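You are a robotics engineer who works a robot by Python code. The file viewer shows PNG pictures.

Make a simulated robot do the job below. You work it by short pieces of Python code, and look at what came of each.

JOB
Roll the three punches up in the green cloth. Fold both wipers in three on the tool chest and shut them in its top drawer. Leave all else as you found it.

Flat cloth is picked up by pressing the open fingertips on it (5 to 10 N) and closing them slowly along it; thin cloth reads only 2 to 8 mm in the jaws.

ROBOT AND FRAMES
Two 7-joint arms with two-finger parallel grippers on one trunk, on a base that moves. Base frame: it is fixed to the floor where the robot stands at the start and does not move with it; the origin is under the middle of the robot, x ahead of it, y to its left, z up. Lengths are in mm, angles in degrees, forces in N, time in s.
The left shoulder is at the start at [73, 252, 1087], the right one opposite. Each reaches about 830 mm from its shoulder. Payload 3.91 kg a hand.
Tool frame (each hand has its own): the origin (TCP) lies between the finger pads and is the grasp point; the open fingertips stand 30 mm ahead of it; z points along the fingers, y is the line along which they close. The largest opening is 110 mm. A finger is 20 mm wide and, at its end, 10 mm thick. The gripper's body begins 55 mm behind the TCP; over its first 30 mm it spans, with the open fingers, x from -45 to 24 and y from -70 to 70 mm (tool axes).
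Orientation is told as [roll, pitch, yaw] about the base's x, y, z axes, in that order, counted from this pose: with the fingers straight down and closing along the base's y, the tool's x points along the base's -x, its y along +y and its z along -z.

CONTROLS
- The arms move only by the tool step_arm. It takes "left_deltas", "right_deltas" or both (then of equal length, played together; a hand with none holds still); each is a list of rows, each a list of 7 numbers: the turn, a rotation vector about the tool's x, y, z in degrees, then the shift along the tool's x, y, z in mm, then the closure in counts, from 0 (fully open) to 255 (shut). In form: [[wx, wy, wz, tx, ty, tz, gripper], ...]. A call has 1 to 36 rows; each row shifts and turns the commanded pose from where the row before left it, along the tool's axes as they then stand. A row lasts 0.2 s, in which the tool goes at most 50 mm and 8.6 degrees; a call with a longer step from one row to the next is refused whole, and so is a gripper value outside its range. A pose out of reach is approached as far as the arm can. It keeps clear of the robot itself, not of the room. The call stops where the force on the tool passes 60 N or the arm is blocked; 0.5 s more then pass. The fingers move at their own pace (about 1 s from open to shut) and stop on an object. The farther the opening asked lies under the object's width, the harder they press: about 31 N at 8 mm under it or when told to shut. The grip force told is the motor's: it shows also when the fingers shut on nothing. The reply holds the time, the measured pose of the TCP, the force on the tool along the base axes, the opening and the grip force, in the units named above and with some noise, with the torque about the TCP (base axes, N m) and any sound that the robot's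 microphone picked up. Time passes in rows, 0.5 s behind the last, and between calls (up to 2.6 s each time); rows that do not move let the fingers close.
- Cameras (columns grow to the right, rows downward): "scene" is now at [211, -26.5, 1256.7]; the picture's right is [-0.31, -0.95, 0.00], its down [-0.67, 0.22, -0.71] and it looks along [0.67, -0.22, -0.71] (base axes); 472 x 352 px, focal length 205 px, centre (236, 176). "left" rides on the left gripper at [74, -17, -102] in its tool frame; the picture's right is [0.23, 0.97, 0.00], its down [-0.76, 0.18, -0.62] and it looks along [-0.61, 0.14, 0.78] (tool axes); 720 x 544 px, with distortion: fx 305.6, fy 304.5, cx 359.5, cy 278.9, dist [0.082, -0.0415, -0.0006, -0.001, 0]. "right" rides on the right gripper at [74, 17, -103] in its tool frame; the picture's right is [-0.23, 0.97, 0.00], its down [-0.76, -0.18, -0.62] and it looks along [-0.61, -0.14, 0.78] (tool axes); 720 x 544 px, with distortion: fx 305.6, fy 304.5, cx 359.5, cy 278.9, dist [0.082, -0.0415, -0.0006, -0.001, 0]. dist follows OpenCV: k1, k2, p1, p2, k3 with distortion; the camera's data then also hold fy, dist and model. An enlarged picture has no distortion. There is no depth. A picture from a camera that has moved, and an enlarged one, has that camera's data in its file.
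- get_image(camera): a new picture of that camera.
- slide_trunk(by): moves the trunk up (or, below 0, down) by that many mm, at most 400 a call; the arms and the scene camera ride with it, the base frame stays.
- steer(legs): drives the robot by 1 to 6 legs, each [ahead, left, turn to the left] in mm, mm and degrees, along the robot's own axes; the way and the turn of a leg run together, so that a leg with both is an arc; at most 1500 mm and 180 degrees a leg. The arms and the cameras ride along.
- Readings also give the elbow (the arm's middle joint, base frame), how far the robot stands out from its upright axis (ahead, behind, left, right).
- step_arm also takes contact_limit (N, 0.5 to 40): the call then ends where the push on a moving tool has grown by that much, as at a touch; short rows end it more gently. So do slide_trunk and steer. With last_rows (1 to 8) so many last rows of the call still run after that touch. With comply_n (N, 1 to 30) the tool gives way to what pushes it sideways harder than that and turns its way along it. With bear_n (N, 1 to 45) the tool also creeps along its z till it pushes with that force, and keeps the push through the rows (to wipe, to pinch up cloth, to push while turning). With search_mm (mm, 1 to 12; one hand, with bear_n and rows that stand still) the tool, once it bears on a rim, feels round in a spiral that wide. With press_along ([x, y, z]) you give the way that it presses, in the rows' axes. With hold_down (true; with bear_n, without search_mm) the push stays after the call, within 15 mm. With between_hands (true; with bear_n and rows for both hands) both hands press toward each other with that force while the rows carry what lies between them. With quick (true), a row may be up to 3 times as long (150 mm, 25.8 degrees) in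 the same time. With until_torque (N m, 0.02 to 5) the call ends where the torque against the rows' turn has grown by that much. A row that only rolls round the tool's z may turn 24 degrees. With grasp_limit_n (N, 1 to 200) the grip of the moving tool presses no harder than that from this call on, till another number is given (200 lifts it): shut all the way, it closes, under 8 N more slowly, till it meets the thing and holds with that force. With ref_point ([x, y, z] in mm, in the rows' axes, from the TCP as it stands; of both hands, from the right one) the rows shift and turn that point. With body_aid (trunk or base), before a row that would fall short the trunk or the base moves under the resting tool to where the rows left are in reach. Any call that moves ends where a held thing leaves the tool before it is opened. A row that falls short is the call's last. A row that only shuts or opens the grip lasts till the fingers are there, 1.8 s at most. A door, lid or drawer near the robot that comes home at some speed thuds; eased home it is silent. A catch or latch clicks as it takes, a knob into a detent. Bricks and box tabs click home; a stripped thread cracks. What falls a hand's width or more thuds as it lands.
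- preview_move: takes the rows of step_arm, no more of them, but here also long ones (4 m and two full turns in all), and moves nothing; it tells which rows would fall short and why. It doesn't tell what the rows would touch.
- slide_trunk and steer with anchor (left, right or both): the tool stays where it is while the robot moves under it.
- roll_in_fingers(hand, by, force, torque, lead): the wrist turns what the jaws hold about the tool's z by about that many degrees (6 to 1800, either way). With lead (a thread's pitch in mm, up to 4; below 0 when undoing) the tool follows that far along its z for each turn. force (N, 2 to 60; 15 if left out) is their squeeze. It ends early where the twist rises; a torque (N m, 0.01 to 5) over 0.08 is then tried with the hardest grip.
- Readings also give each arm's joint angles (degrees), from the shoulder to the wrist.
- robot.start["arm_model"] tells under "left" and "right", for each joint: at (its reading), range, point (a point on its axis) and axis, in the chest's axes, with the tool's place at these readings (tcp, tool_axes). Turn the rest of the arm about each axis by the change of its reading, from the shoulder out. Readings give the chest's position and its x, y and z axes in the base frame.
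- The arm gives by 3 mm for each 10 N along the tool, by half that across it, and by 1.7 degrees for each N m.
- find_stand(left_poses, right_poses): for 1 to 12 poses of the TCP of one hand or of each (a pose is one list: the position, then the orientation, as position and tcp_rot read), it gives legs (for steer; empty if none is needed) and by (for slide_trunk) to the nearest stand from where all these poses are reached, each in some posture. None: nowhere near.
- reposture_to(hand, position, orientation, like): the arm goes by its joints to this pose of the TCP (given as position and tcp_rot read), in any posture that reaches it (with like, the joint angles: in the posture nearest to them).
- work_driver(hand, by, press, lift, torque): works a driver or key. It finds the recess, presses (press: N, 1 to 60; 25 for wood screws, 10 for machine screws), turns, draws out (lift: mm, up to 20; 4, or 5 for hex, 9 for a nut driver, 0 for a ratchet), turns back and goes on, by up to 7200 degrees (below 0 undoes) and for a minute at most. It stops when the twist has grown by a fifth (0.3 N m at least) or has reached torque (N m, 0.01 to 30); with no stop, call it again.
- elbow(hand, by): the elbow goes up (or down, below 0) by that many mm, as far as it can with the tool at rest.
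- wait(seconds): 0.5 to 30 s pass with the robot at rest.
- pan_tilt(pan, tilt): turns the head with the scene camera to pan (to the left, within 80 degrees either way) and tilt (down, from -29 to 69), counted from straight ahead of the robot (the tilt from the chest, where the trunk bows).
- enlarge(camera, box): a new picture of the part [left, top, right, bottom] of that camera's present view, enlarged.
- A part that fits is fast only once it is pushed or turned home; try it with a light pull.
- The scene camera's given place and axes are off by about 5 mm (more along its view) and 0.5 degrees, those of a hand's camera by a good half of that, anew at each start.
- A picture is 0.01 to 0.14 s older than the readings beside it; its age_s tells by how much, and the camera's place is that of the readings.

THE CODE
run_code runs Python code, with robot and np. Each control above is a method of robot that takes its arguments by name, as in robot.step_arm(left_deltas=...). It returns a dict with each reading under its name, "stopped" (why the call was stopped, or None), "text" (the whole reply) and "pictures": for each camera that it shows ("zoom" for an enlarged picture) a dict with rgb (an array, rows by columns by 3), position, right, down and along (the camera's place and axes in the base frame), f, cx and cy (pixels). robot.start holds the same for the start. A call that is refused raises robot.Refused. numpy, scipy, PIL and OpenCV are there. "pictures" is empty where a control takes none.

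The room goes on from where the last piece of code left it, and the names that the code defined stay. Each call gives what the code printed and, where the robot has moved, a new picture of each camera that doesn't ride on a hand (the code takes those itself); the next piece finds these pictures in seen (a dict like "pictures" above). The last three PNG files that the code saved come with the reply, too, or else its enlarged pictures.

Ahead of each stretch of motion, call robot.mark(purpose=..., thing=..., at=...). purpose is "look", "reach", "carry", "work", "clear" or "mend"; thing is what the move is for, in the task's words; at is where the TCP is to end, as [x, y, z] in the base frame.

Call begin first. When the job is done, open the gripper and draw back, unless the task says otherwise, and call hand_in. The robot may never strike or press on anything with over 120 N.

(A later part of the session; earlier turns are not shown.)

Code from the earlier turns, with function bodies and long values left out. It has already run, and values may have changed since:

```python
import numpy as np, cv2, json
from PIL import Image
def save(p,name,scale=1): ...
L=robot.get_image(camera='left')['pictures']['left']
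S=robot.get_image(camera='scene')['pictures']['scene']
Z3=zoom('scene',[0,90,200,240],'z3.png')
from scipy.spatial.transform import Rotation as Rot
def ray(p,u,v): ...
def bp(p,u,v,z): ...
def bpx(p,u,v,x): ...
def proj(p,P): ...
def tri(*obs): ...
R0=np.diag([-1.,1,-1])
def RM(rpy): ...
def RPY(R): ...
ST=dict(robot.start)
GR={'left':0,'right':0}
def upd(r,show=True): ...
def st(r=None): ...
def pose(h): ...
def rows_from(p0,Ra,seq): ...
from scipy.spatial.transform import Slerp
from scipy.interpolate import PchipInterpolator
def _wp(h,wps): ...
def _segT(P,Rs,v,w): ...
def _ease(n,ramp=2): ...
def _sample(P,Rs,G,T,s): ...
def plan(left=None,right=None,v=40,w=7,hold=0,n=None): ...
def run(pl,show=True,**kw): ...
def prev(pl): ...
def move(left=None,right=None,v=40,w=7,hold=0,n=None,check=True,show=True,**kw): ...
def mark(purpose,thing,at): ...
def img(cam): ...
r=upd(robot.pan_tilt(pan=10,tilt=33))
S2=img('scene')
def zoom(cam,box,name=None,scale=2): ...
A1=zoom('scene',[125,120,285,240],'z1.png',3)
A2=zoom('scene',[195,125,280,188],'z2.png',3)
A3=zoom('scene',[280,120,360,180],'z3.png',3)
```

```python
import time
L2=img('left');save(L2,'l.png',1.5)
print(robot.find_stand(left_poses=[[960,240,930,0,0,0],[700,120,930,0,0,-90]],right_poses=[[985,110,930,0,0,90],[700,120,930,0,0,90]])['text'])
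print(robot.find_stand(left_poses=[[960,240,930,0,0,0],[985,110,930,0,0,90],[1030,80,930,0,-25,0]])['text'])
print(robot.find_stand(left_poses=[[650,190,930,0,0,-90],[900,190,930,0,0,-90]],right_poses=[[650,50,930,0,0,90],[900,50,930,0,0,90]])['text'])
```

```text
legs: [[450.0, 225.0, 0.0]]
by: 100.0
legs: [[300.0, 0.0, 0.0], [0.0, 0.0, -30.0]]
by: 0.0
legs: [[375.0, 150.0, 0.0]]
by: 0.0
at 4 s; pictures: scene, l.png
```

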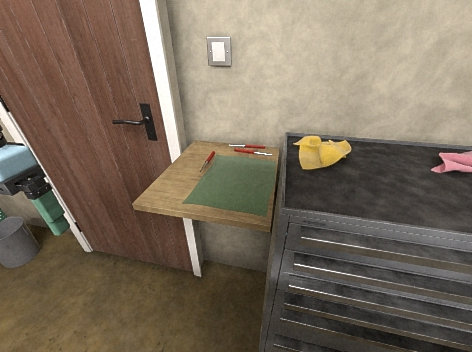

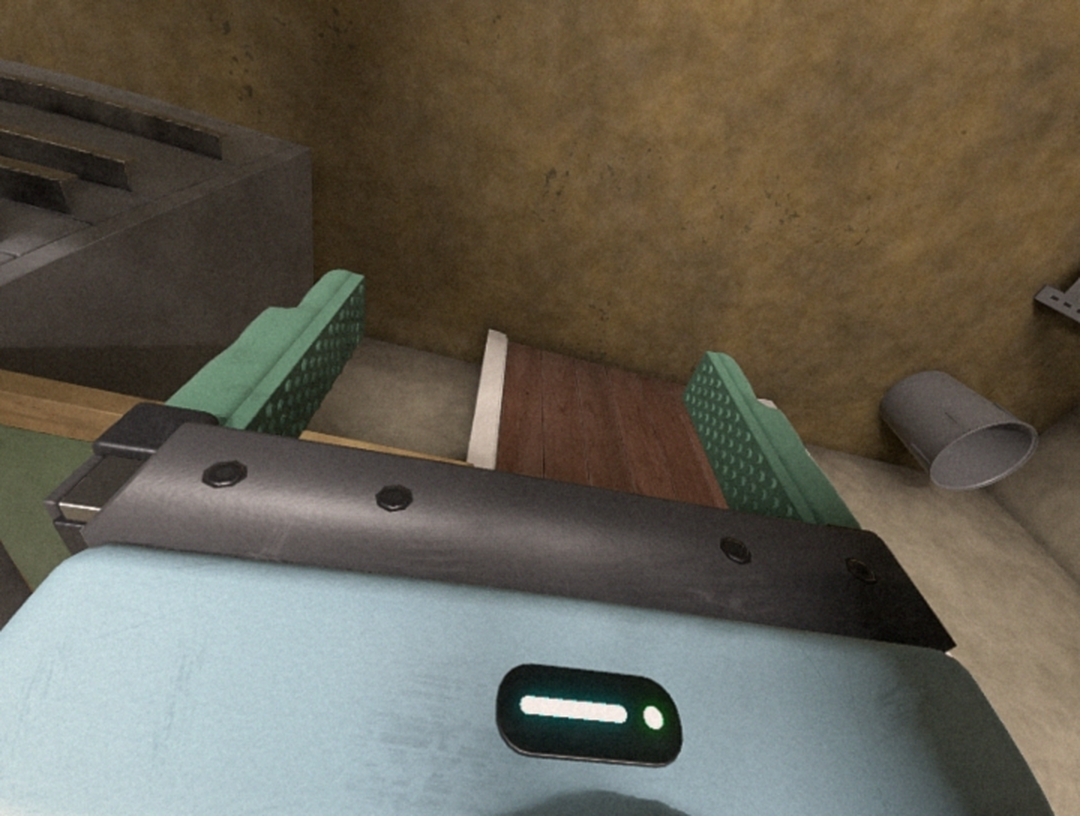

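```python
from scipy.optimize import least_squares
AM=robot.start['arm_model']
def _rot(a,t):
    K=np.array([[0,-a[2],a[1]],[a[2],0,-a[0]],[-a[1],a[0],0]]);return np.eye(3)+np.sin(t)*K+(1-np.cos(t))*K@K
_AM={h:dict(at=np.array(AM[h]['at']),pt=np.array(AM[h]['point']),ax=np.array([np.array(a)/np.linalg.norm(a) for a in AM[h]['axis']]),rng=np.array(AM[h]['range']),tcp=np.array(AM[h]['tcp']),T=Rot.from_matrix(np.array(AM[h]['tool_axes']).T).as_matrix()) for h in AM}
def chest(): return np.array(ST['chest position']),np.array(ST['chest axes']).T
def fk(h,q,ch=None,full=False):
    m=_AM[h];cp,cR=ch or chest();R=cR.copy();t=cp.copy();pts=[];axs=[]
    for i in range(7):
        pts.append(R@m['pt'][i]+t);axs.append(R@m['ax'][i])
        Ri=_rot(m['ax'][i],np.radians(q[i]-m['at'][i]))
        t=t+R@(m['pt'][i]-Ri@m['pt'][i]);R=R@Ri
    p=R@m['tcp']+t;Rt=R@m['T']
    return (p,Rt,np.array(pts),np.array(axs)) if full else (p,Rt)
def ik(h,p,R,q0,ch=None,it=80,marg=3):
    m=_AM[h];q=np.array(q0,float);lo=m['rng'][:,0]+marg;hi=m['rng'][:,1]-marg;mid=(lo+hi)/2;half=(hi-lo)/2
    p=np.array(p,float)
    for k in range(it):
        pp,RR,pts,axs=fk(h,q,ch,True)
        e=np.r_[p-pp,200*Rot.from_matrix(R@RR.T).as_rotvec()]
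        if np.linalg.norm(e)<0.3 and k>8: break
        J=np.vstack([np.cross(axs,pp-pts).T,200*axs.T])
        W=np.ones(7)
        for _ in range(2):
            Jw=J*W;Jp=Jw.T@np.linalg.inv(Jw@Jw.T+100*np.eye(6))
            dq=Jp@e
            if k<it*0.6: dq+= (np.eye(7)-Jp@Jw)@(-0.08*((q-mid)/half)**5)*W
            bl=((q<=lo+1e-6)&(dq<0))|((q>=hi-1e-6)&(dq>0))
            if not bl.any(): break
            W[bl]=0
        dq=np.degrees(dq);s=np.abs(dq).max()
        if s>15: dq*=15/s
        q=np.clip(q+dq,lo,hi)
    pp,RR=fk(h,q,ch)
    return q,np.linalg.norm(np.r_[p-pp,200*Rot.from_matrix(R@RR.T).as_rotvec()])
def ch_at(x,y,th,dz=0):
    Rz=Rot.from_euler('z',th,degrees=True).as_matrix()
    return np.array([x,y,0])+Rz@np.array([55.9,0,1096.9+dz]),Rz@np.array([[0.8599,0,-0.5105],[0,1,0],[0.5105,0,0.8599]]).T
print(fk('left',ST['left_joint angles'])[0],ST['left_position'])
def ORI(yaw,tilt=0,az=0,side=0):
    # yaw about vertical; then lean so that the fingers point toward azimuth az by tilt degrees; side: fingers toward az+90
    Rz=Rot.from_euler('z',az,degrees=True).as_matrix()
    return Rz@Rot.from_euler('y',-tilt,degrees=True).as_matrix()@Rot.from_euler('x',side,degrees=True).as_matrix()@Rot.from_euler('z',yaw-az,degrees=True).as_matrix()@R0
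def tipTCP(tip,R): return np.array(tip,float)-30*R[:,2]
def chain(h,poses,ch=None,q0=None,steps=4):
    q=np.array(q0 if q0 is not None else ST[h+'_joint angles']);out=[]
    pp,RR=fk(h,q,ch)
    for p,R in poses:
        sl=Slerp([0,1],Rot.from_matrix([RR,R]))
        for s in np.linspace(0,1,steps+1)[1:]:
            q,e=ik(h,pp+(np.array(p)-pp)*s,sl(s).as_matrix(),q,ch,it=40)
        out.append((round(e,1),np.round(q).astype(int).tolist(),np.round(fk(h,q,ch,True)[2][3]).astype(int).tolist()));pp,RR=np.array(p,float),R
    return out
for stand in [(250,150,-2.5),(270,220,-2.5),(280,250,-12)]:
    ch=ch_at(*stand);print('stand',stand)
    for h,yaw,y in(('left',-90,185),('right',90,60)):
        ps=[(tipTCP([700,y,900],ORI(yaw,t)),ORI(yaw,t)) for t in(0,40,0,-30,-50)]+[(tipTCP([910,y,900],ORI(yaw,0)),ORI(yaw,0))]
        for o in chain(h,ps,ch): print(' ',h,o)
    ps=[(tipTCP([965,95,897],ORI(90,12)),ORI(90,12)),(tipTCP([1025,90,900],ORI(90,33)),ORI(90,33))]
    for o in chain('right',ps,ch): print('  punch',o)
```

```text
[ 400.2  379.6 1059.7] [400.2, 379.5, 1059.9]
stand (250, 150, -2.5)
  left (np.float64(52.8), [111, 25, -73, 112, -96, 105, -169], [649, 501, 1043])
  left (np.float64(0.0), [140, 17, -110, 133, -121, 87, -147], [648, 456, 1187])
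  left (np.float64(42.9), [136, 24, -101, 113, -83, 82, -169], [645, 492, 1165])
  left (np.float64(70.2), [104, 18, -65, 95, -77, 112, -169], [652, 460, 1006])
  left (np.float64(85.7), [100, 17, -64, 85, -63, 112, -169], [647, 458, 986])
  left (np.float64(208.1), [158, 17, -139, 86, -85, 49, -169], [609, 462, 1266])
  right (np.float64(62.6), [-45, 144, 79, 113, 99, -78, -8], [583, -289, 1153])
  right (np.float64(37.7), [-49, 144, 76, 139, 50, -83, 16], [587, -289, 1131])
  right (np.float64(61.5), [-44, 144, 78, 113, 99, -78, -9], [583, -289, 1155])
  right (np.float64(103.3), [-50, 144, 78, 94, 122, -87, -22], [588, -289, 1127])
  right (np.float64(119.8), [-63, 144, 92, 86, 127, -100, -22], [591, -289, 1069])
  right (np.float64(158.8), [-58, 144, 92, 82, 89, -79, -30], [591, -289, 1093])
  punch (np.float64(223.0), [-63, 144, 101, 80, 72, -78, -25], [591, -289, 1074])
  punch (np.float64(230.4), [-63, 144, 101, 81, 53, -68, -26], [591, -289, 1074])
stand (270, 220, -2.5)
  left (np.float64(39.2), [111, 13, -74, 105, -97, 105, -169], [683, 503, 1041])
  left (np.float64(0.0), [142, 3, -109, 125, -115, 87, -142], [668, 442, 1199])
  left (np.float64(38.0), [118, 15, -81, 105, -92, 99, -169], [685, 509, 1074])
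  left (np.float64(55.6), [103, 7, -65, 89, -80, 112, -169], [677, 470, 1000])
  left (np.float64(71.3), [100, 7, -63, 79, -66, 112, -169], [671, 469, 980])
  left (np.float64(200.9), [144, 17, -118, 79, -86, 66, -169], [661, 528, 1204])
  right (np.float64(0.0), [-36, 144, 68, 118, 104, -75, -16], [590, -219, 1192])
  right (np.float64(19.9), [-40, 144, 68, 141, 55, -82, 18], [597, -221, 1170])
  right (np.float64(0.0), [-36, 144, 68, 118, 104, -75, -16], [590, -219, 1192])
  right (np.float64(35.2), [-62, 144, 94, 95, 114, -105, -24], [611, -219, 1077])
  right (np.float64(58.7), [-63, 144, 92, 89, 128, -112, -29], [611, -219, 1069])
  right (np.float64(115.5), [-60, 144, 96, 77, 88, -88, -37], [611, -219, 1088])
  punch (np.float64(159.5), [-62, 144, 98, 78, 76, -80, -32], [611, -219, 1078])
  punch (np.float64(157.9), [-63, 144, 98, 79, 58, -69, -31], [611, -219, 1072])
stand (280, 250, -12)
  left (np.float64(0.1), [126, 19, -90, 109, -85, 90, -168], [737, 492, 1117])
  left (np.float64(0.0), [142, 5, -109, 128, -112, 92, -134], [713, 419, 1198])
  left (np.float64(0.1), [130, 19, -94, 109, -82, 86, -168], [734, 491, 1138])
  left (np.float64(28.6), [101, 14, -62, 93, -79, 112, -169], [723, 471, 989])
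  left (np.float64(44.6), [97, 14, -60, 83, -66, 112, -169], [716, 471, 968])
  left (np.float64(158.8), [142, 25, -114, 84, -86, 72, -169], [718, 533, 1187])
  right (np.float64(34.3), [-48, 144, 82, 114, 98, -83, -20], [539, -238, 1141])
  right (np.float64(1.1), [-47, 144, 73, 141, 49, -81, 10], [538, -239, 1141])
  right (np.float64(34.5), [-62, 144, 99, 114, 91, -96, -19], [544, -239, 1078])
  right (np.float64(98.5), [-63, 144, 99, 93, 110, -106, -26], [544, -239, 1073])
  right (np.float64(122.9), [-63, 144, 92, 85, 123, -108, -28], [544, -239, 1069])
  right (np.float64(163.4), [-58, 144, 92, 82, 89, -80, -38], [544, -239, 1093])
  punch (np.float64(217.0), [-63, 144, 102, 83, 72, -77, -33], [543, -239, 1074])
  punch (np.float64(225.8), [-63, 144, 102, 83, 55, -65, -34], [543, -239, 1074])
at 4 s; pictures: none, as the robot has not moved
```

```python
rng=np.random.default_rng(0)
def margin(h,q):
    r=_AM[h]['rng'];return np.minimum(q-r[:,0],r[:,1]-q).min()
def gik(h,p,R,ch=None,n=14):
    r=_AM[h]['rng'];best=[]
    s=1 if h=='left' else -1
    seeds=[[120,20,-70*s,90,-70*s,90*s,0],[120,20,-70*s,90,110*s,-90*s,0],[90,20,-40*s,70,-90*s,80*s,0],[90,20,-40*s,70,90*s,-80*s,0]]
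    for i in range(n):
        q0=np.array(seeds[i%4],float) if i<8 else rng.uniform(r[:,0],r[:,1])
        if i<8:q0[6]=-90 if i<4 else 90
        q,e=ik(h,p,R,q0,ch,it=50,marg=1)
        best.append((e,q))
    ok=[q for e,q in best if e<1.5]
    if not ok: return round(min(e for e,q in best)),None
    out={}
    for q in ok:
        k=q[5]>0
        if k not in out or margin(h,q)>margin(h,out[k]): out[k]=q
    return 0,[np.round(q).astype(int).tolist() for q in out.values()]
t0=time.time()
for stand in [(250,150,-2.5),(280,220,-2.5)]:
    ch=ch_at(*stand);print('stand',stand)
    for h,yaw,y in(('left',-90,185),('left',90,185),('right',90,60),('right',-90,60)):
        for x,t in((700,40),(700,0),(700,-40),(910,0),(910,25)):
            R=ORI(yaw,t);print(' ',h,yaw,x,t,gik(h,tipTCP([x,y,900],R),R,ch,8))
    for yaw in(90,-90):
      for tip,t in(([965,95,897],12),([1025,90,900],33)):
        R=ORI(yaw,t);print('  punch',yaw,tip,gik('right',tipTCP(tip,R),R,ch,8),gik('left',tipTCP(tip,R),R,ch,8))
print(time.time()-t0)
```

```text
stand (250, 150, -2.5)
  left -90 700 40 (0, [[132, 19, -103, 133, -124, 94, -152], [129, 20, -101, 133, 54, -97, 26]])
  left -90 700 0 (0, [[126, 24, -90, 108, 95, -91, -3], [150, 18, -117, 108, -67, 66, 171]])
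  left -90 700 -40 (0, [[120, 15, -92, 73, 126, -106, -25], [122, 14, -96, 73, -51, 104, 154]])
  left -90 910 0 (0, [[124, 4, -90, 44, 92, -93, -47], [124, 4, -91, 44, -87, 92, 133]])
  left -90 910 25 (0, [[122, 17, -90, 80, 69, -80, -22], [107, 14, -66, 80, -130, 95, 149]])
  left 90 700 40 (0, [[130, 20, -102, 133, -125, 96, 27], [131, 20, -103, 133, 55, -95, -152]])
  left 90 700 0 (0, [[126, 24, -90, 108, -85, 90, -3], [150, 18, -117, 108, 113, -67, 171]])
  left 90 700 -40 (0, [[121, 14, -94, 73, -53, 105, -25], [121, 14, -94, 73, 127, -105, 155]])
  left 90 910 0 (0, [[124, 4, -91, 45, -87, 92, -47], [124, 3, -90, 44, 92, -93, 133]])
  left 90 910 25 (0, [[123, 17, -91, 80, -111, 80, -22], [105, 13, -64, 80, 48, -96, 148]])
  right 90 700 40 (0, [[99, 25, -75, 136, 38, -113, -1]])
  right 90 700 0 (0, [[105, 22, -66, 109, 82, -111, -11], [104, 22, -65, 109, -100, 112, 169]])
  right 90 700 -40 (0, [[125, 14, -100, 72, 129, -106, -33], [116, 14, -86, 71, -61, 113, 152]])
  right 90 910 0 (0, [[110, -4, -47, 41, 49, -108, -59], [111, -3, -49, 41, -129, 107, 122]])
  right 90 910 25 (0, [[91, 1, -37, 79, 23, -106, -54], [92, 4, -41, 79, -153, 105, 129]])
  right -90 700 40 (0, [[100, 25, -75, 136, -142, 112, -1]])
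  right -90 700 0 (0, [[106, 22, -67, 109, -98, 111, -11], [105, 22, -66, 109, 81, -111, 169]])
  right -90 700 -40 (0, [[127, 13, -104, 72, -48, 104, -35], [116, 14, -85, 72, 119, -113, 152]])
  right -90 910 0 (0, [[110, -4, -47, 41, 48, -108, 121], [111, -3, -50, 41, -129, 107, -58]])
  right -90 910 25 (0, [[90, 1, -36, 79, 22, -106, 125], [93, 4, -42, 79, -152, 104, -51]])
  punch 90 [965, 95, 897] (0, [[114, -14, -38, 22, 32, -91, -65], [115, -13, -44, 22, -142, 90, 116]]) (15, None)
  punch 90 [1025, 90, 900] (0, [[104, -12, -30, 38, 12, -78, -64], [106, -8, -44, 38, -155, 76, 121]]) (6, None)
  punch -90 [965, 95, 897] (0, [[114, -14, -37, 22, 31, -91, 115], [115, -13, -44, 22, -142, 90, -64]]) (15, None)
  punch -90 [1025, 90, 900] (0, [[103, -12, -30, 38, 12, -78, 116], [106, -8, -44, 38, -155, 76, -59]]) (6, None)
stand (280, 220, -2.5)
  left -90 700 40 (0, [[135, 4, -103, 126, -119, 95, -144], [132, 5, -102, 126, 60, -97, 35]])
  left -90 700 0 (0, [[127, 12, -91, 104, 96, -89, 5], [159, 1, -125, 104, -52, 55, 171]])
  left -90 700 -40 (0, [[119, 6, -91, 71, 126, -103, -18], [122, 6, -95, 71, -50, 100, 160]])
  left -90 910 0 (0, [[124, -4, -90, 44, 93, -92, -40], [125, -4, -92, 44, -86, 92, 140]])
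  left -90 910 25 (0, [[123, 8, -91, 78, 69, -82, -15], [107, 5, -68, 78, -132, 97, 156]])
  left 90 700 40 (0, [[133, 4, -102, 126, -119, 97, 35], [134, 4, -103, 126, 61, -96, -144]])
  left 90 700 0 (0, [[127, 12, -91, 104, -84, 89, 5], [159, 1, -125, 104, 127, -55, 171]])
  left 90 700 -40 (0, [[120, 6, -93, 71, -52, 102, -19], [121, 6, -93, 71, 128, -102, 161]])
  left 90 910 0 (0, [[125, -4, -91, 44, -86, 92, -40], [124, -4, -90, 44, 93, -92, 140]])
  left 90 910 25 (0, [[124, 8, -92, 78, -110, 82, -15], [106, 4, -66, 78, 46, -99, 154]])
  right 90 700 40 (19, None)
  right 90 700 0 (0, [[102, 35, -63, 120, 85, -112, -12], [102, 35, -62, 120, -95, 112, 168]])
  right 90 700 -40 (0, [[124, 28, -98, 86, 127, -106, -31], [115, 28, -85, 86, -60, 113, 154]])
  right 90 910 0 (0, [[106, 12, -52, 63, 59, -112, -53], [106, 12, -53, 63, -120, 112, 127]])
  right 90 910 25 (0, [[86, 12, -35, 93, 29, -110, -55], [87, 14, -38, 93, -148, 109, 128]])
  right -90 700 40 (19, None)
  right -90 700 0 (0, [[102, 35, -63, 120, -95, 112, -12], [102, 35, -62, 120, 85, -112, 168]])
  right -90 700 -40 (0, [[128, 27, -103, 86, -50, 103, -33], [115, 28, -84, 86, 120, -113, 154]])
  right -90 910 0 (0, [[106, 12, -53, 63, -120, 112, -52], [105, 12, -52, 63, 59, -112, 127]])
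  right -90 910 25 (0, [[86, 11, -34, 93, 28, -111, 125], [88, 15, -39, 93, -147, 108, -51]])
  punch 90 [965, 95, 897] (0, [[102, 1, -39, 57, 35, -105, -61], [103, 3, -42, 57, -141, 104, 121]]) (21, None)
  punch 90 [1025, 90, 900] (0, [[94, 0, -30, 63, 16, -89, -65], [96, 3, -37, 63, -158, 88, 119]]) (16, None)
  punch -90 [965, 95, 897] (0, [[101, 1, -38, 57, 34, -105, 119], [103, 3, -43, 57, -141, 104, -59]]) (21, None)
  punch -90 [1025, 90, 900] (0, [[93, -1, -29, 63, 15, -89, 114], [96, 3, -38, 63, -158, 88, -61]]) (16, None)
3.894806146621704
at 4 s; pictures: none, as the robot has not moved
```

```python
for z in(0,150,300):
    print(z,[bp(S,u,351,z)[:2].round().tolist() for u in(0,80,160,240,320)])
    print('  L ',[bp(L,u,0,z)[:2].round().tolist() for u in(0,180,360,540,719)])
    print('  L2',[bp(L2,u,0,z)[:2].round().tolist() for u in(0,180,360,540,719)])
    print('  R ',[bp(R_,u,0,z)[:2].round().tolist() for R_ in [img('right')] for u in(0,180,360,540,719)])
print('chest FL floor',tri((L2,312/1.5,148/1.5),(L,516/1.5,180/1.5)))
print('table FR',tri((L2,0/1.5,372/1.5),(L,495/1.5,422/1.5)))
Rr=img('right')
print('low handle left end top',tri((L2,220/1.5,138/1.5),(Rr,818/1.5,167/1.5)),tri((L,487/1.5,176/1.5),(Rr,818/1.5,167/1.5)))
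```

```text
0 [[650.0, 991.0], [532.0, 636.0], [414.0, 281.0], [297.0, -75.0], [179.0, -430.0]]
  L  [[500.0, -1061.0], [422.0, -523.0], [309.0, -44.0], [199.0, 434.0], [24.0, 947.0]]
  L2 [[464.0, -661.0], [387.0, -126.0], [274.0, 354.0], [162.0, 837.0], [-15.0, 1361.0]]
  R  [[-26.0, -1408.0], [136.0, -904.0], [243.0, -431.0], [352.0, 46.0], [421.0, 591.0]]
150 [[598.0, 870.0], [494.0, 557.0], [390.0, 244.0], [286.0, -69.0], [183.0, -382.0]]
  L  [[482.0, -927.0], [414.0, -458.0], [316.0, -41.0], [219.0, 374.0], [67.0, 821.0]]
  L2 [[446.0, -529.0], [379.0, -63.0], [281.0, 355.0], [184.0, 776.0], [29.0, 1232.0]]
  R  [[16.0, -1283.0], [157.0, -845.0], [249.0, -434.0], [345.0, -19.0], [405.0, 454.0]]
300 [[545.0, 748.0], [456.0, 478.0], [366.0, 207.0], [276.0, -63.0], [186.0, -333.0]]
  L  [[463.0, -792.0], [405.0, -393.0], [322.0, -39.0], [240.0, 315.0], [111.0, 695.0]]
  L2 [[428.0, -397.0], [371.0, 0.0], [288.0, 356.0], [205.0, 715.0], [73.0, 1104.0]]
  R  [[58.0, -1158.0], [177.0, -786.0], [256.0, -436.0], [337.0, -84.0], [388.0, 318.0]]
chest FL floor (array([584.8, -29.4, 109.5]), [3.2, 3.2])
table FR (array([622.2,  -6.7, 841.2]), [4.4, 4.4])
low handle left end top (array([541.7, -68.7, 349.7]), [5.5, 5.5]) (array([533.4, -73.1, 357.7]), [0.1, 0.1])
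at 4 s; pictures: none, as the robot has not moved
```

```python
mark('look','shelf and the way to it',ST['left_position'])
r=upd(robot.pan_tilt(pan=-5,tilt=54))
S3=img('scene');save(S3,'s.png',3)
print({k:v for k,v in S3.items() if k!='rgb'})
```

```text
t=5.4 stop=None
 L p=[400.2, 379.5, 1059.8] r=[0.2, -0.1, -0.2] F=[-0.1, 0.1, -0.1] gap=110.0 gf=0.0
 R p=[368.7, -467.4, 1041.9] r=[0.4, -0.1, 0.1] F=[0.2, -0.3, 0.0] gap=110.0 gf=0.1
{'position': array([ 206.8,   -6.6, 1244. ]), 'right': array([-0.1, -1. ,  0. ]), 'down': array([-0.8,  0.1, -0.6]), 'along': array([ 0.6, -0.1, -0.8]), 'f': 204.9, 'cx': 236.0, 'cy': 176.0, 'age_s': 0.028}
at 5 s; pictures: scene, s.png
```

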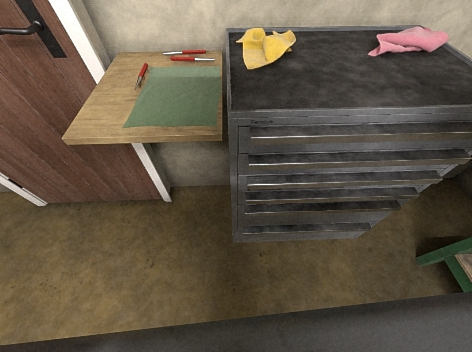

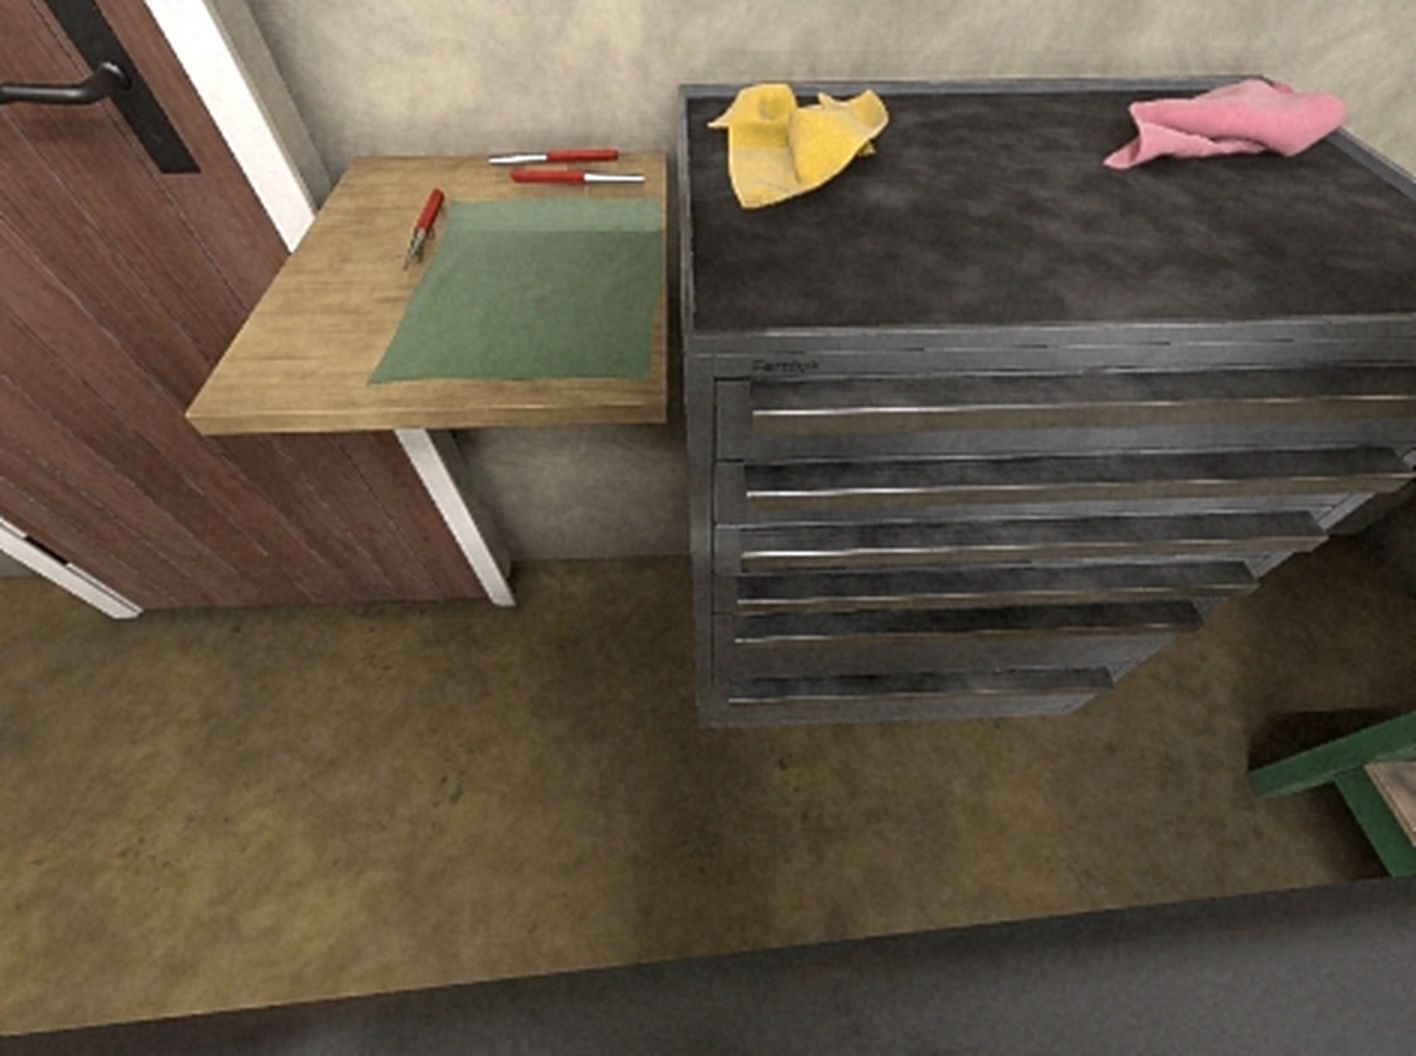

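```python
B1=zoom('scene',[55,30,235,165],'b1.png',3)
B2=zoom('scene',[215,15,305,82],'b2.png',3)
B3=zoom('scene',[360,10,460,85],'b3.png',3)
B4=zoom('scene',[215,95,305,162],'b4.png',3)
B5=zoom('scene',[125,35,230,113],'b5.png',3)
mark('reach','punches',[696,530,1060])
r=upd(robot.steer(legs=[[276,176,-2.5]]))
print(ST['robot x, y, heading'],ST['stands out'],ST['chest position'])
S4=img('scene');save(S4,'s.png',3)
C1=zoom('scene',[110,20,350,200],'c1.png',3)
```

```text
t=7.9 stop=None
 L p=[699.5, 531.1, 1059.5] r=[0.2, -0.1, -2.6] F=[-0.2, 0.1, -0.1] gap=110.0 gf=0.0
 R p=[631.7, -313.6, 1042.0] r=[0.3, -0.1, -2.3] F=[0.4, 0.0, 0.3] gap=110.0 gf=0.0
[284.4, 170.3, -2.5] [450.0, 310.0, 640.0, 650.0] [339.2, 166.6, 1096.7]
at 8 s; pictures: scene, b5.png, s.png, c1.png
```

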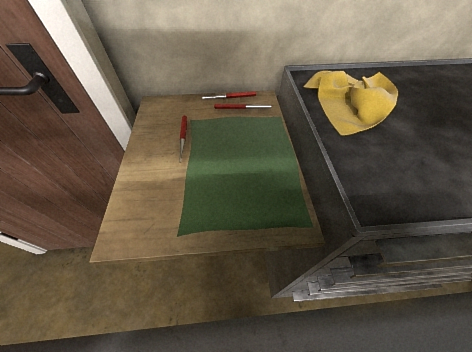

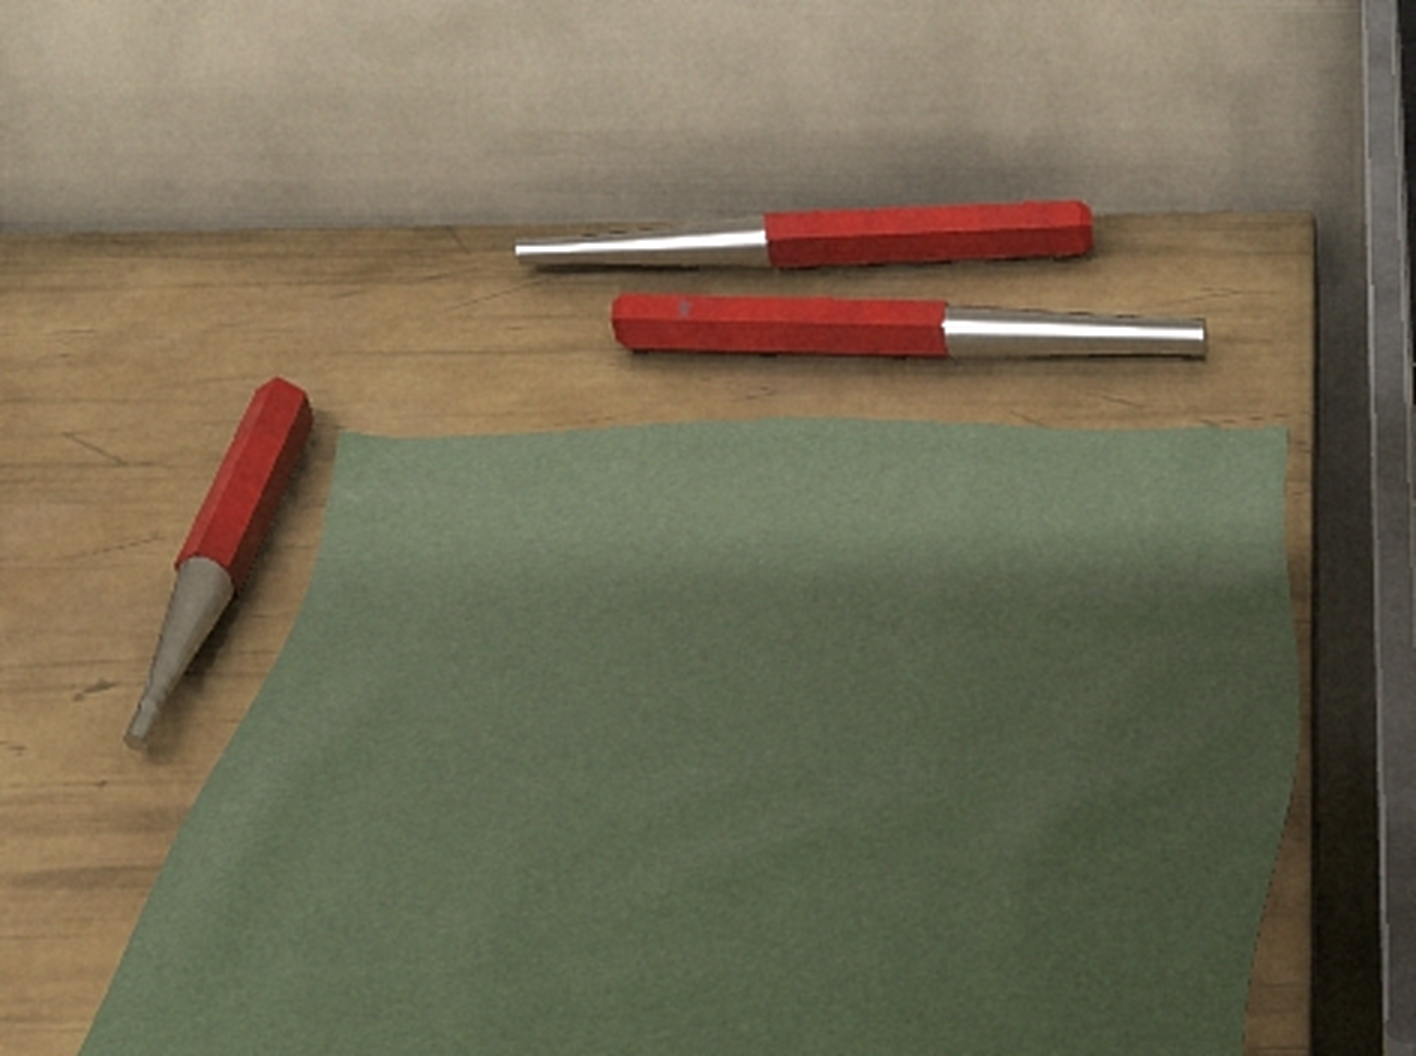

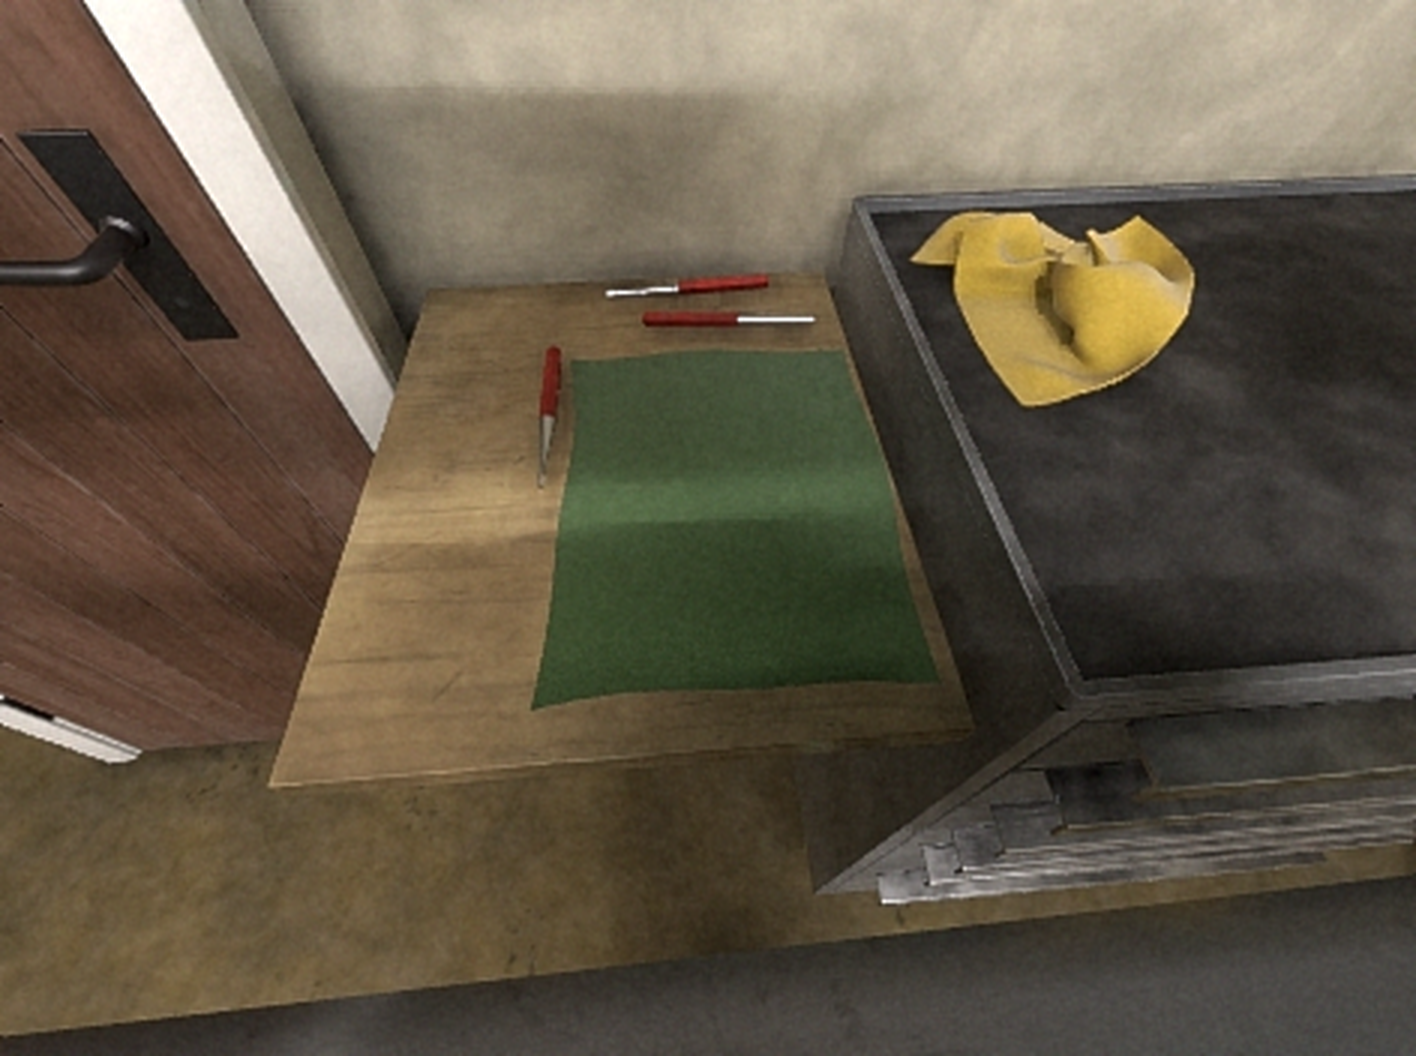

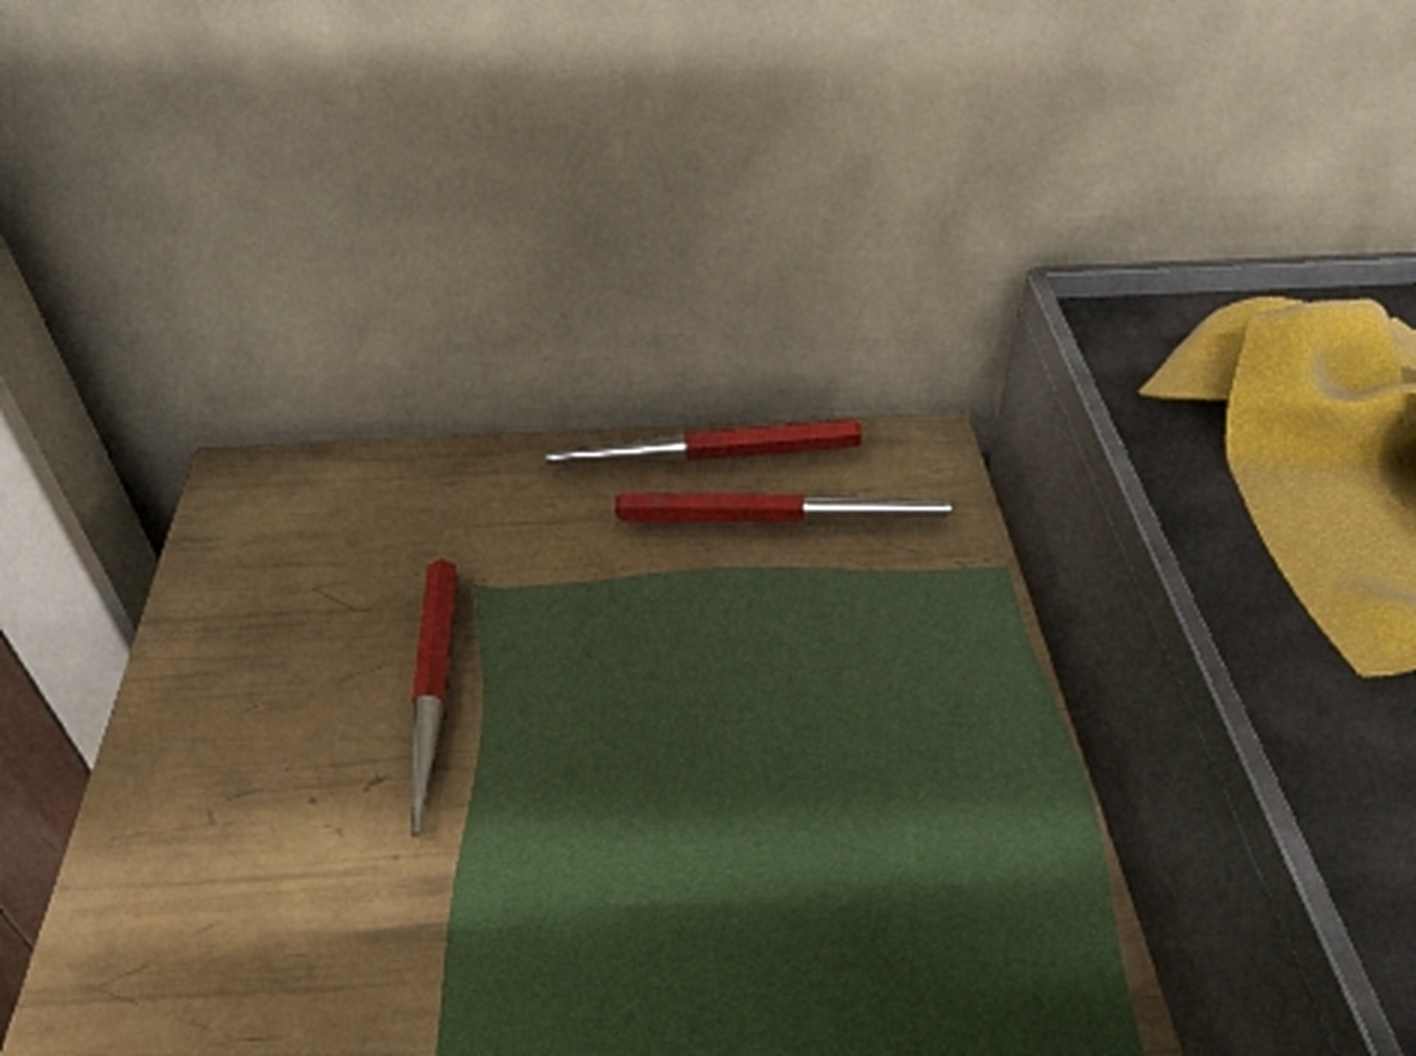

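```python
C2=zoom('scene',[170,75,290,165],'c2.png',3)
def T3(*o):
    X,e=tri(*[(p,u/3,v/3) for p,u,v in o]);return X,e
print('tFL',T3((A1,70,738),(S4,271,783)))
print('tFR',T3((A1,1287,933),(S4,973,729)))
print('tBR',T3((A1,1362,246),(C1,968,415)))
print('tBL',T3((A1,617,180),(C1,196,448)))
print('cFL',T3((A1,503,737),(S4,532,710)))
print('cFR',T3((A1,1250,852),(S4,938,683)))
print('cBR',T3((B5,1288,427),(C1,1007,568)))
print('cBL',T3((B5,340,431),(C1,474,587)))
print('p1tip',T3((B5,136,742),(C1,416,832)))
print('p2tip',T3((B5,1205,339),(C1,951,508)),'p2end',T3((B5,613,322),(C1,615,507)))
print('p3tip',T3((B5,516,254),(C1,547,458)),'p3end',T3((B5,1093,228),(C1,861,433)))
print('rim BL',T3((A3,105,220),(C1,1030,270)),'mat BL',T3((A3,133,274),(C1,1059,299)))
print('rim FL',T3((S3,686,335),(S4,1070,698)))
print('yellow corners',T3((A3,234,425),(C1,1139,393)),T3((A3,403,860),(C1,1363,677)))
```

```text
tFL (array([601.7, 373.4, 900. ]), [0.0, 0.0])
tFR (array([580.8,  -6.8, 903.2]), [0.7, 0.7])
tBR (array([1025.6,  -28.9,  905.9]), [0.1, 0.1])
tBL (array([1060. ,  354.7,  897.1]), [0.5, 0.5])
cFL (array([622.6, 237. , 902.8]), [0.3, 0.3])
cFR (array([607.9,   4.6, 905.9]), [0.5, 0.5])
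cBR (array([901.6, -15.3, 909.6]), [0.4, 0.4])
cBL (array([915.9, 214.8, 911.4]), [0.7, 0.7])
p1tip (array([779.7, 235.3, 912.9]), [1.2, 1.2])
p2tip (array([936.1,   3.1, 916.3]), [1.5, 1.5]) p2end (array([956.2, 151.7, 916.7]), [1.1, 1.1])
p3tip (array([998. , 180.8, 916.2]), [1.4, 1.4]) p3end (array([1000.3,   31.4,  915.9]), [0.9, 0.9])
rim BL (array([1024.5,  -46.3,  975.7]), [0.5, 0.5]) mat BL (array([998.8, -52.3, 974.2]), [1.4, 1.4])
rim FL (array([569.5, -21.9, 975.1]), [0.8, 0.8])
yellow corners (array([937.2, -71.2, 965.7]), [0.4, 0.4]) (array([758.9, -88. , 968.2]), [0.5, 0.5])
at 8 s; pictures: c2.png
```

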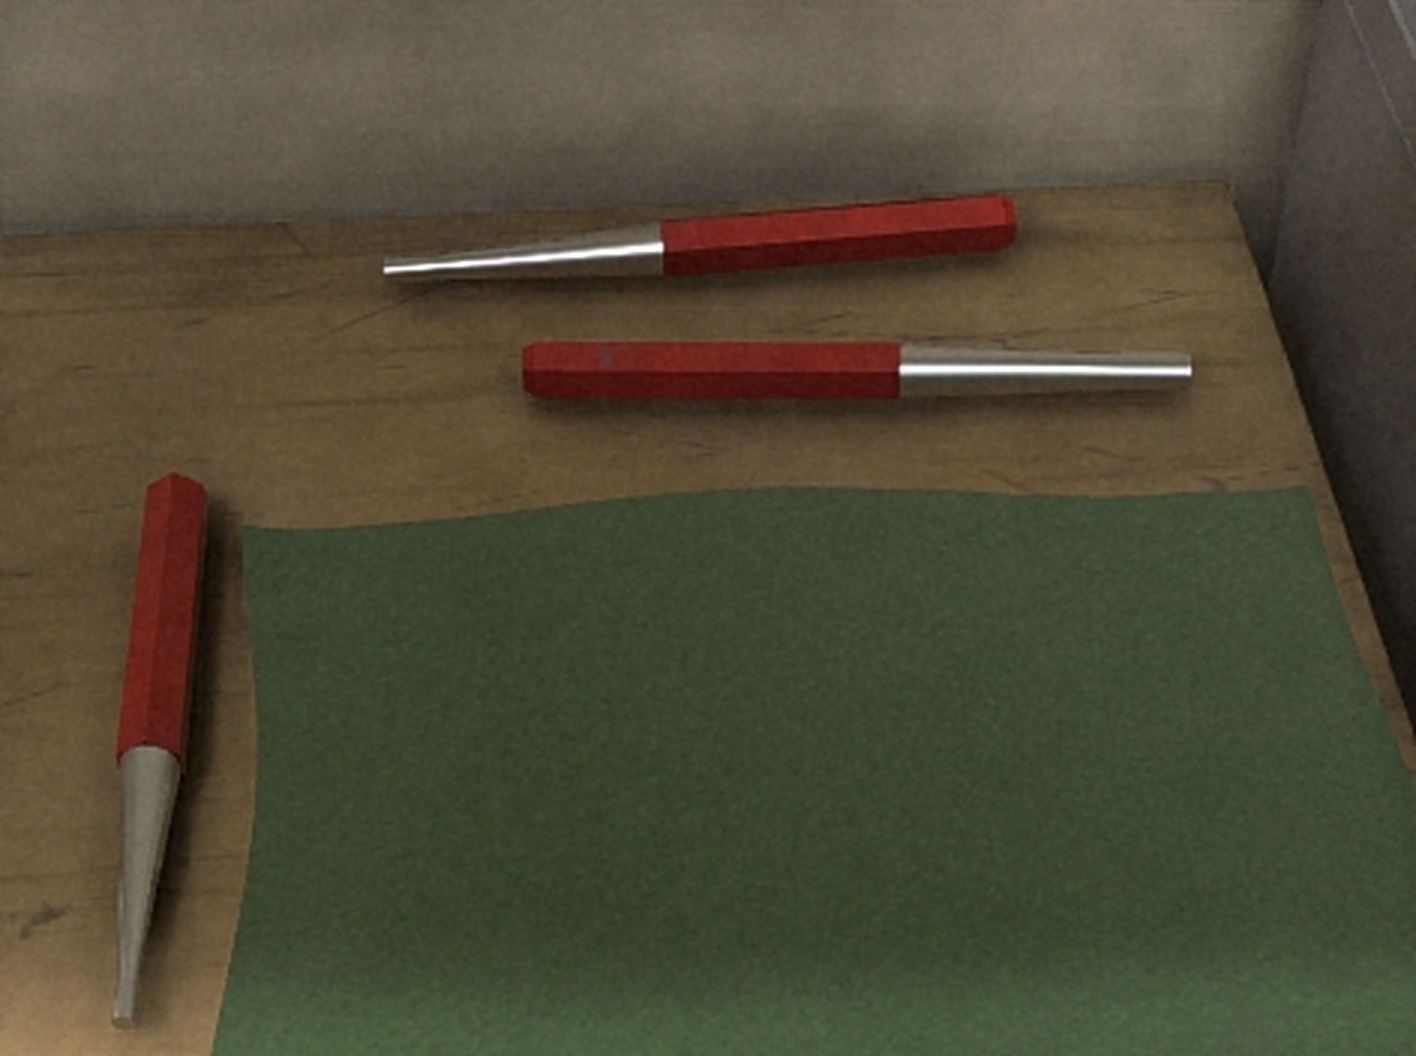

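```python
from PIL import ImageDraw
def topview(p,z,xr,yr,name=None,s=2.5,grid=50,pts=None,gain=1.0):
    # picture: up = +x, left = +y
    xs=np.arange(xr[1],xr[0],-1/s);ys=np.arange(yr[1],yr[0],-1/s)
    X,Y=np.meshgrid(xs,ys,indexing='ij')
    uv=proj(p,np.stack([X.ravel(),Y.ravel(),np.full(X.size,z)],1)).reshape(*X.shape,2).astype(np.float32)
    im=cv2.remap(p['rgb'],uv[...,0]-0.5*PXO,uv[...,1]-0.5*PXO,cv2.INTER_CUBIC)
    im=np.clip(im*gain,0,255).astype(np.uint8)
    I=Image.fromarray(im);d=ImageDraw.Draw(I,'RGBA')
    if grid:
        for x in np.arange(np.ceil(xr[0]/grid)*grid,xr[1],grid):
            d.line([(0,(xr[1]-x)*s),(I.width,(xr[1]-x)*s)],fill=(255,255,255,70));d.text((2,(xr[1]-x)*s),str(int(x)),fill=(255,255,0,255))
        for y in np.arange(np.ceil(yr[0]/grid)*grid,yr[1],grid):
            d.line([((yr[1]-y)*s,0),((yr[1]-y)*s,I.height)],fill=(255,255,255,70));d.text(((yr[1]-y)*s+2,2),str(int(y)),fill=(255,255,0,255))
    for q in pts or []:
        u,v=(yr[1]-q[1])*s,(xr[1]-q[0])*s;d.ellipse([u-3,v-3,u+3,v+3],fill=(0,255,255,255))
    if name:I.save(name)
    return im
PXO=0
C3=zoom('scene',[85,80,335,267])
topview(C3,903,(560,1070),(-60,400),'t.png',gain=1.4);
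for z in(910,):
    for n,(u,v) in dict(p1tip=(122,1021),p1j=(149,765),p1end=(177,490),p2tip=(1191,367),p2j=(901,370),p2end=(522,370),p3tip=(384,268),p3j=(663,250),p3end=(1016,222)).items():
        print(n,bp(C2,u/3,v/3,z))
print('back edge',bp(C2,1227/3,183/3,903),bp(C2,0,235/3,903))
print('width',np.linalg.norm(bp(C2,118/3,755/3,910)-bp(C2,181/3,755/3,910)))
```

```text
p1tip [782.5 235.5 910. ]
p1j [848.2 232.2 910. ]
p1end [933.2 228.2 910. ]
p2tip [948.1  -0.7 910. ]
p2j [955.4  65.2 910. ]
p2end [966.5 150.9 910. ]
p3tip [1010.6  180.9  910. ]
p3j [1009.4  114.3  910. ]
p3end [1010.1   28.2  910. ]
back edge [1031.1  -30.4  903. ] [1047.6  274.8  903. ]
width 12.444469469313255
at 8 s; pictures: t.png
```

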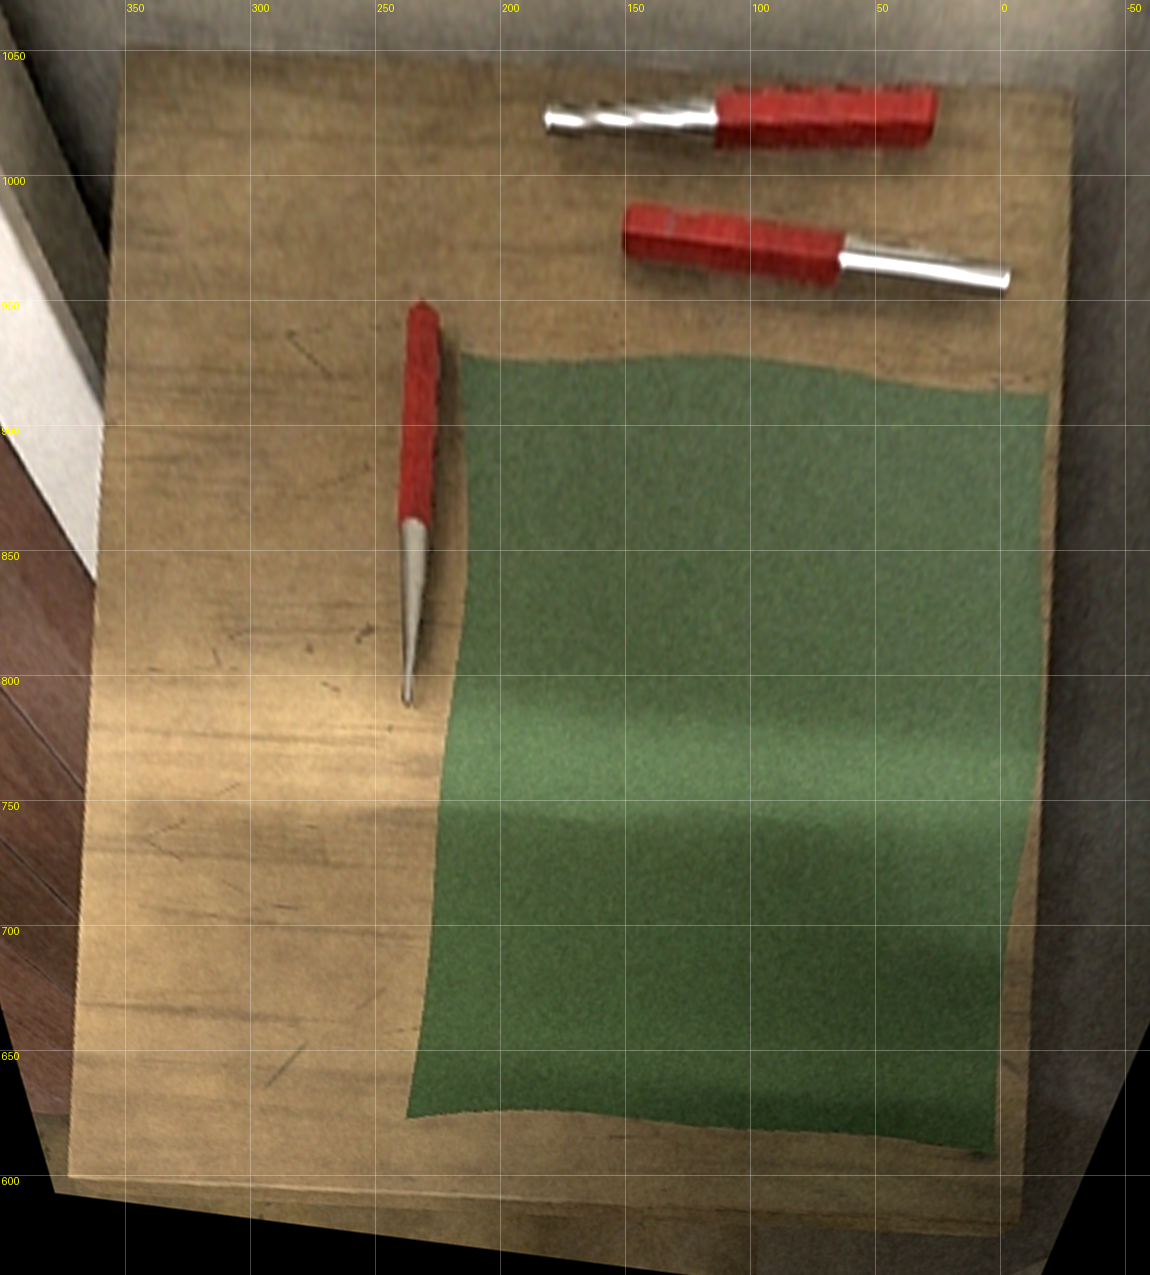

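```python
def gray_hp(p,s1=1.0,s2=8):
    g=cv2.cvtColor(p['rgb'],cv2.COLOR_RGB2GRAY).astype(np.float32);g=np.log(g+5)
    return cv2.GaussianBlur(g,(0,0),s1)-cv2.GaussianBlur(g,(0,0),s2)
def samp(im,p,P,shape):
    uv=proj(p,P).reshape(*shape,2).astype(np.float32);return cv2.remap(im,uv[...,0],uv[...,1],cv2.INTER_LINEAR,borderValue=np.nan)
def ncc(a,b):
    m=np.isfinite(a)&np.isfinite(b)
    if m.sum()<50:return 0
    a=a[m]-a[m].mean();b=b[m]-b[m].mean();return float((a*b).sum()/np.sqrt((a*a).sum()*(b*b).sum()))
ga,gb=gray_hp(A1,1,6),gray_hp(C1,1,6)
Y,Z=np.meshgrid(np.arange(0,280,2.),np.arange(930,1020,2.))
res=[]
for x0 in range(1010,1080,4):
    P=np.stack([x0+0.05*(Y.ravel()-70),Y.ravel(),Z.ravel()],1)
    res.append((x0,round(ncc(samp(ga,A1,P,Y.shape),samp(gb,C1,P,Y.shape)),2)))
print(res)
X,Y=np.meshgrid(np.arange(650,1000,2.),np.arange(260,345,2.));res=[]
for z in range(890,920,2):
    P=np.stack([X.ravel(),Y.ravel(),np.full(X.size,z)],1)
    res.append((z,round(ncc(samp(ga,A1,P,Y.shape),samp(gb,C1,P,Y.shape)),2)))
print(res)
Rk=ORI(90,36)
pl=plan(right=[([690,-110,1060],ORI(45,15),150),(tipTCP([850,60,1010],ORI(85,30)),ORI(85,30),255),(tipTCP([995,75,960],Rk),Rk,255)])
print(len(pl['right_deltas']),prev(pl))
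```

```text
[(1010, 0.38), (1014, 0.43), (1018, 0.48), (1022, 0.53), (1026, 0.58), (1030, 0.62), (1034, 0.63), (1038, 0.64), (1042, 0.63), (1046, 0.6), (1050, 0.55), (1054, 0.49), (1058, 0.43), (1062, 0.36), (1066, 0.29), (1070, 0.24), (1074, 0.18), (1078, 0.14)]
[(890, 0.12), (892, 0.22), (894, 0.34), (896, 0.48), (898, 0.63), (900, 0.73), (902, 0.78), (904, 0.75), (906, 0.65), (908, 0.54), (910, 0.46), (912, 0.39), (914, 0.28), (916, 0.1), (918, -0.07)]
19 right hand would fall short: row 13, 14, 15, 16, 17, 18, 19 (row 13: joint 2 at its end (1 is at the shoulder); short by 12.0 mm and 2.0 degrees; another posture of the arm reaches the last pose; with body_aid the robot looks for a place from which the rows are in reach)
at 8 s; pictures: scene
```

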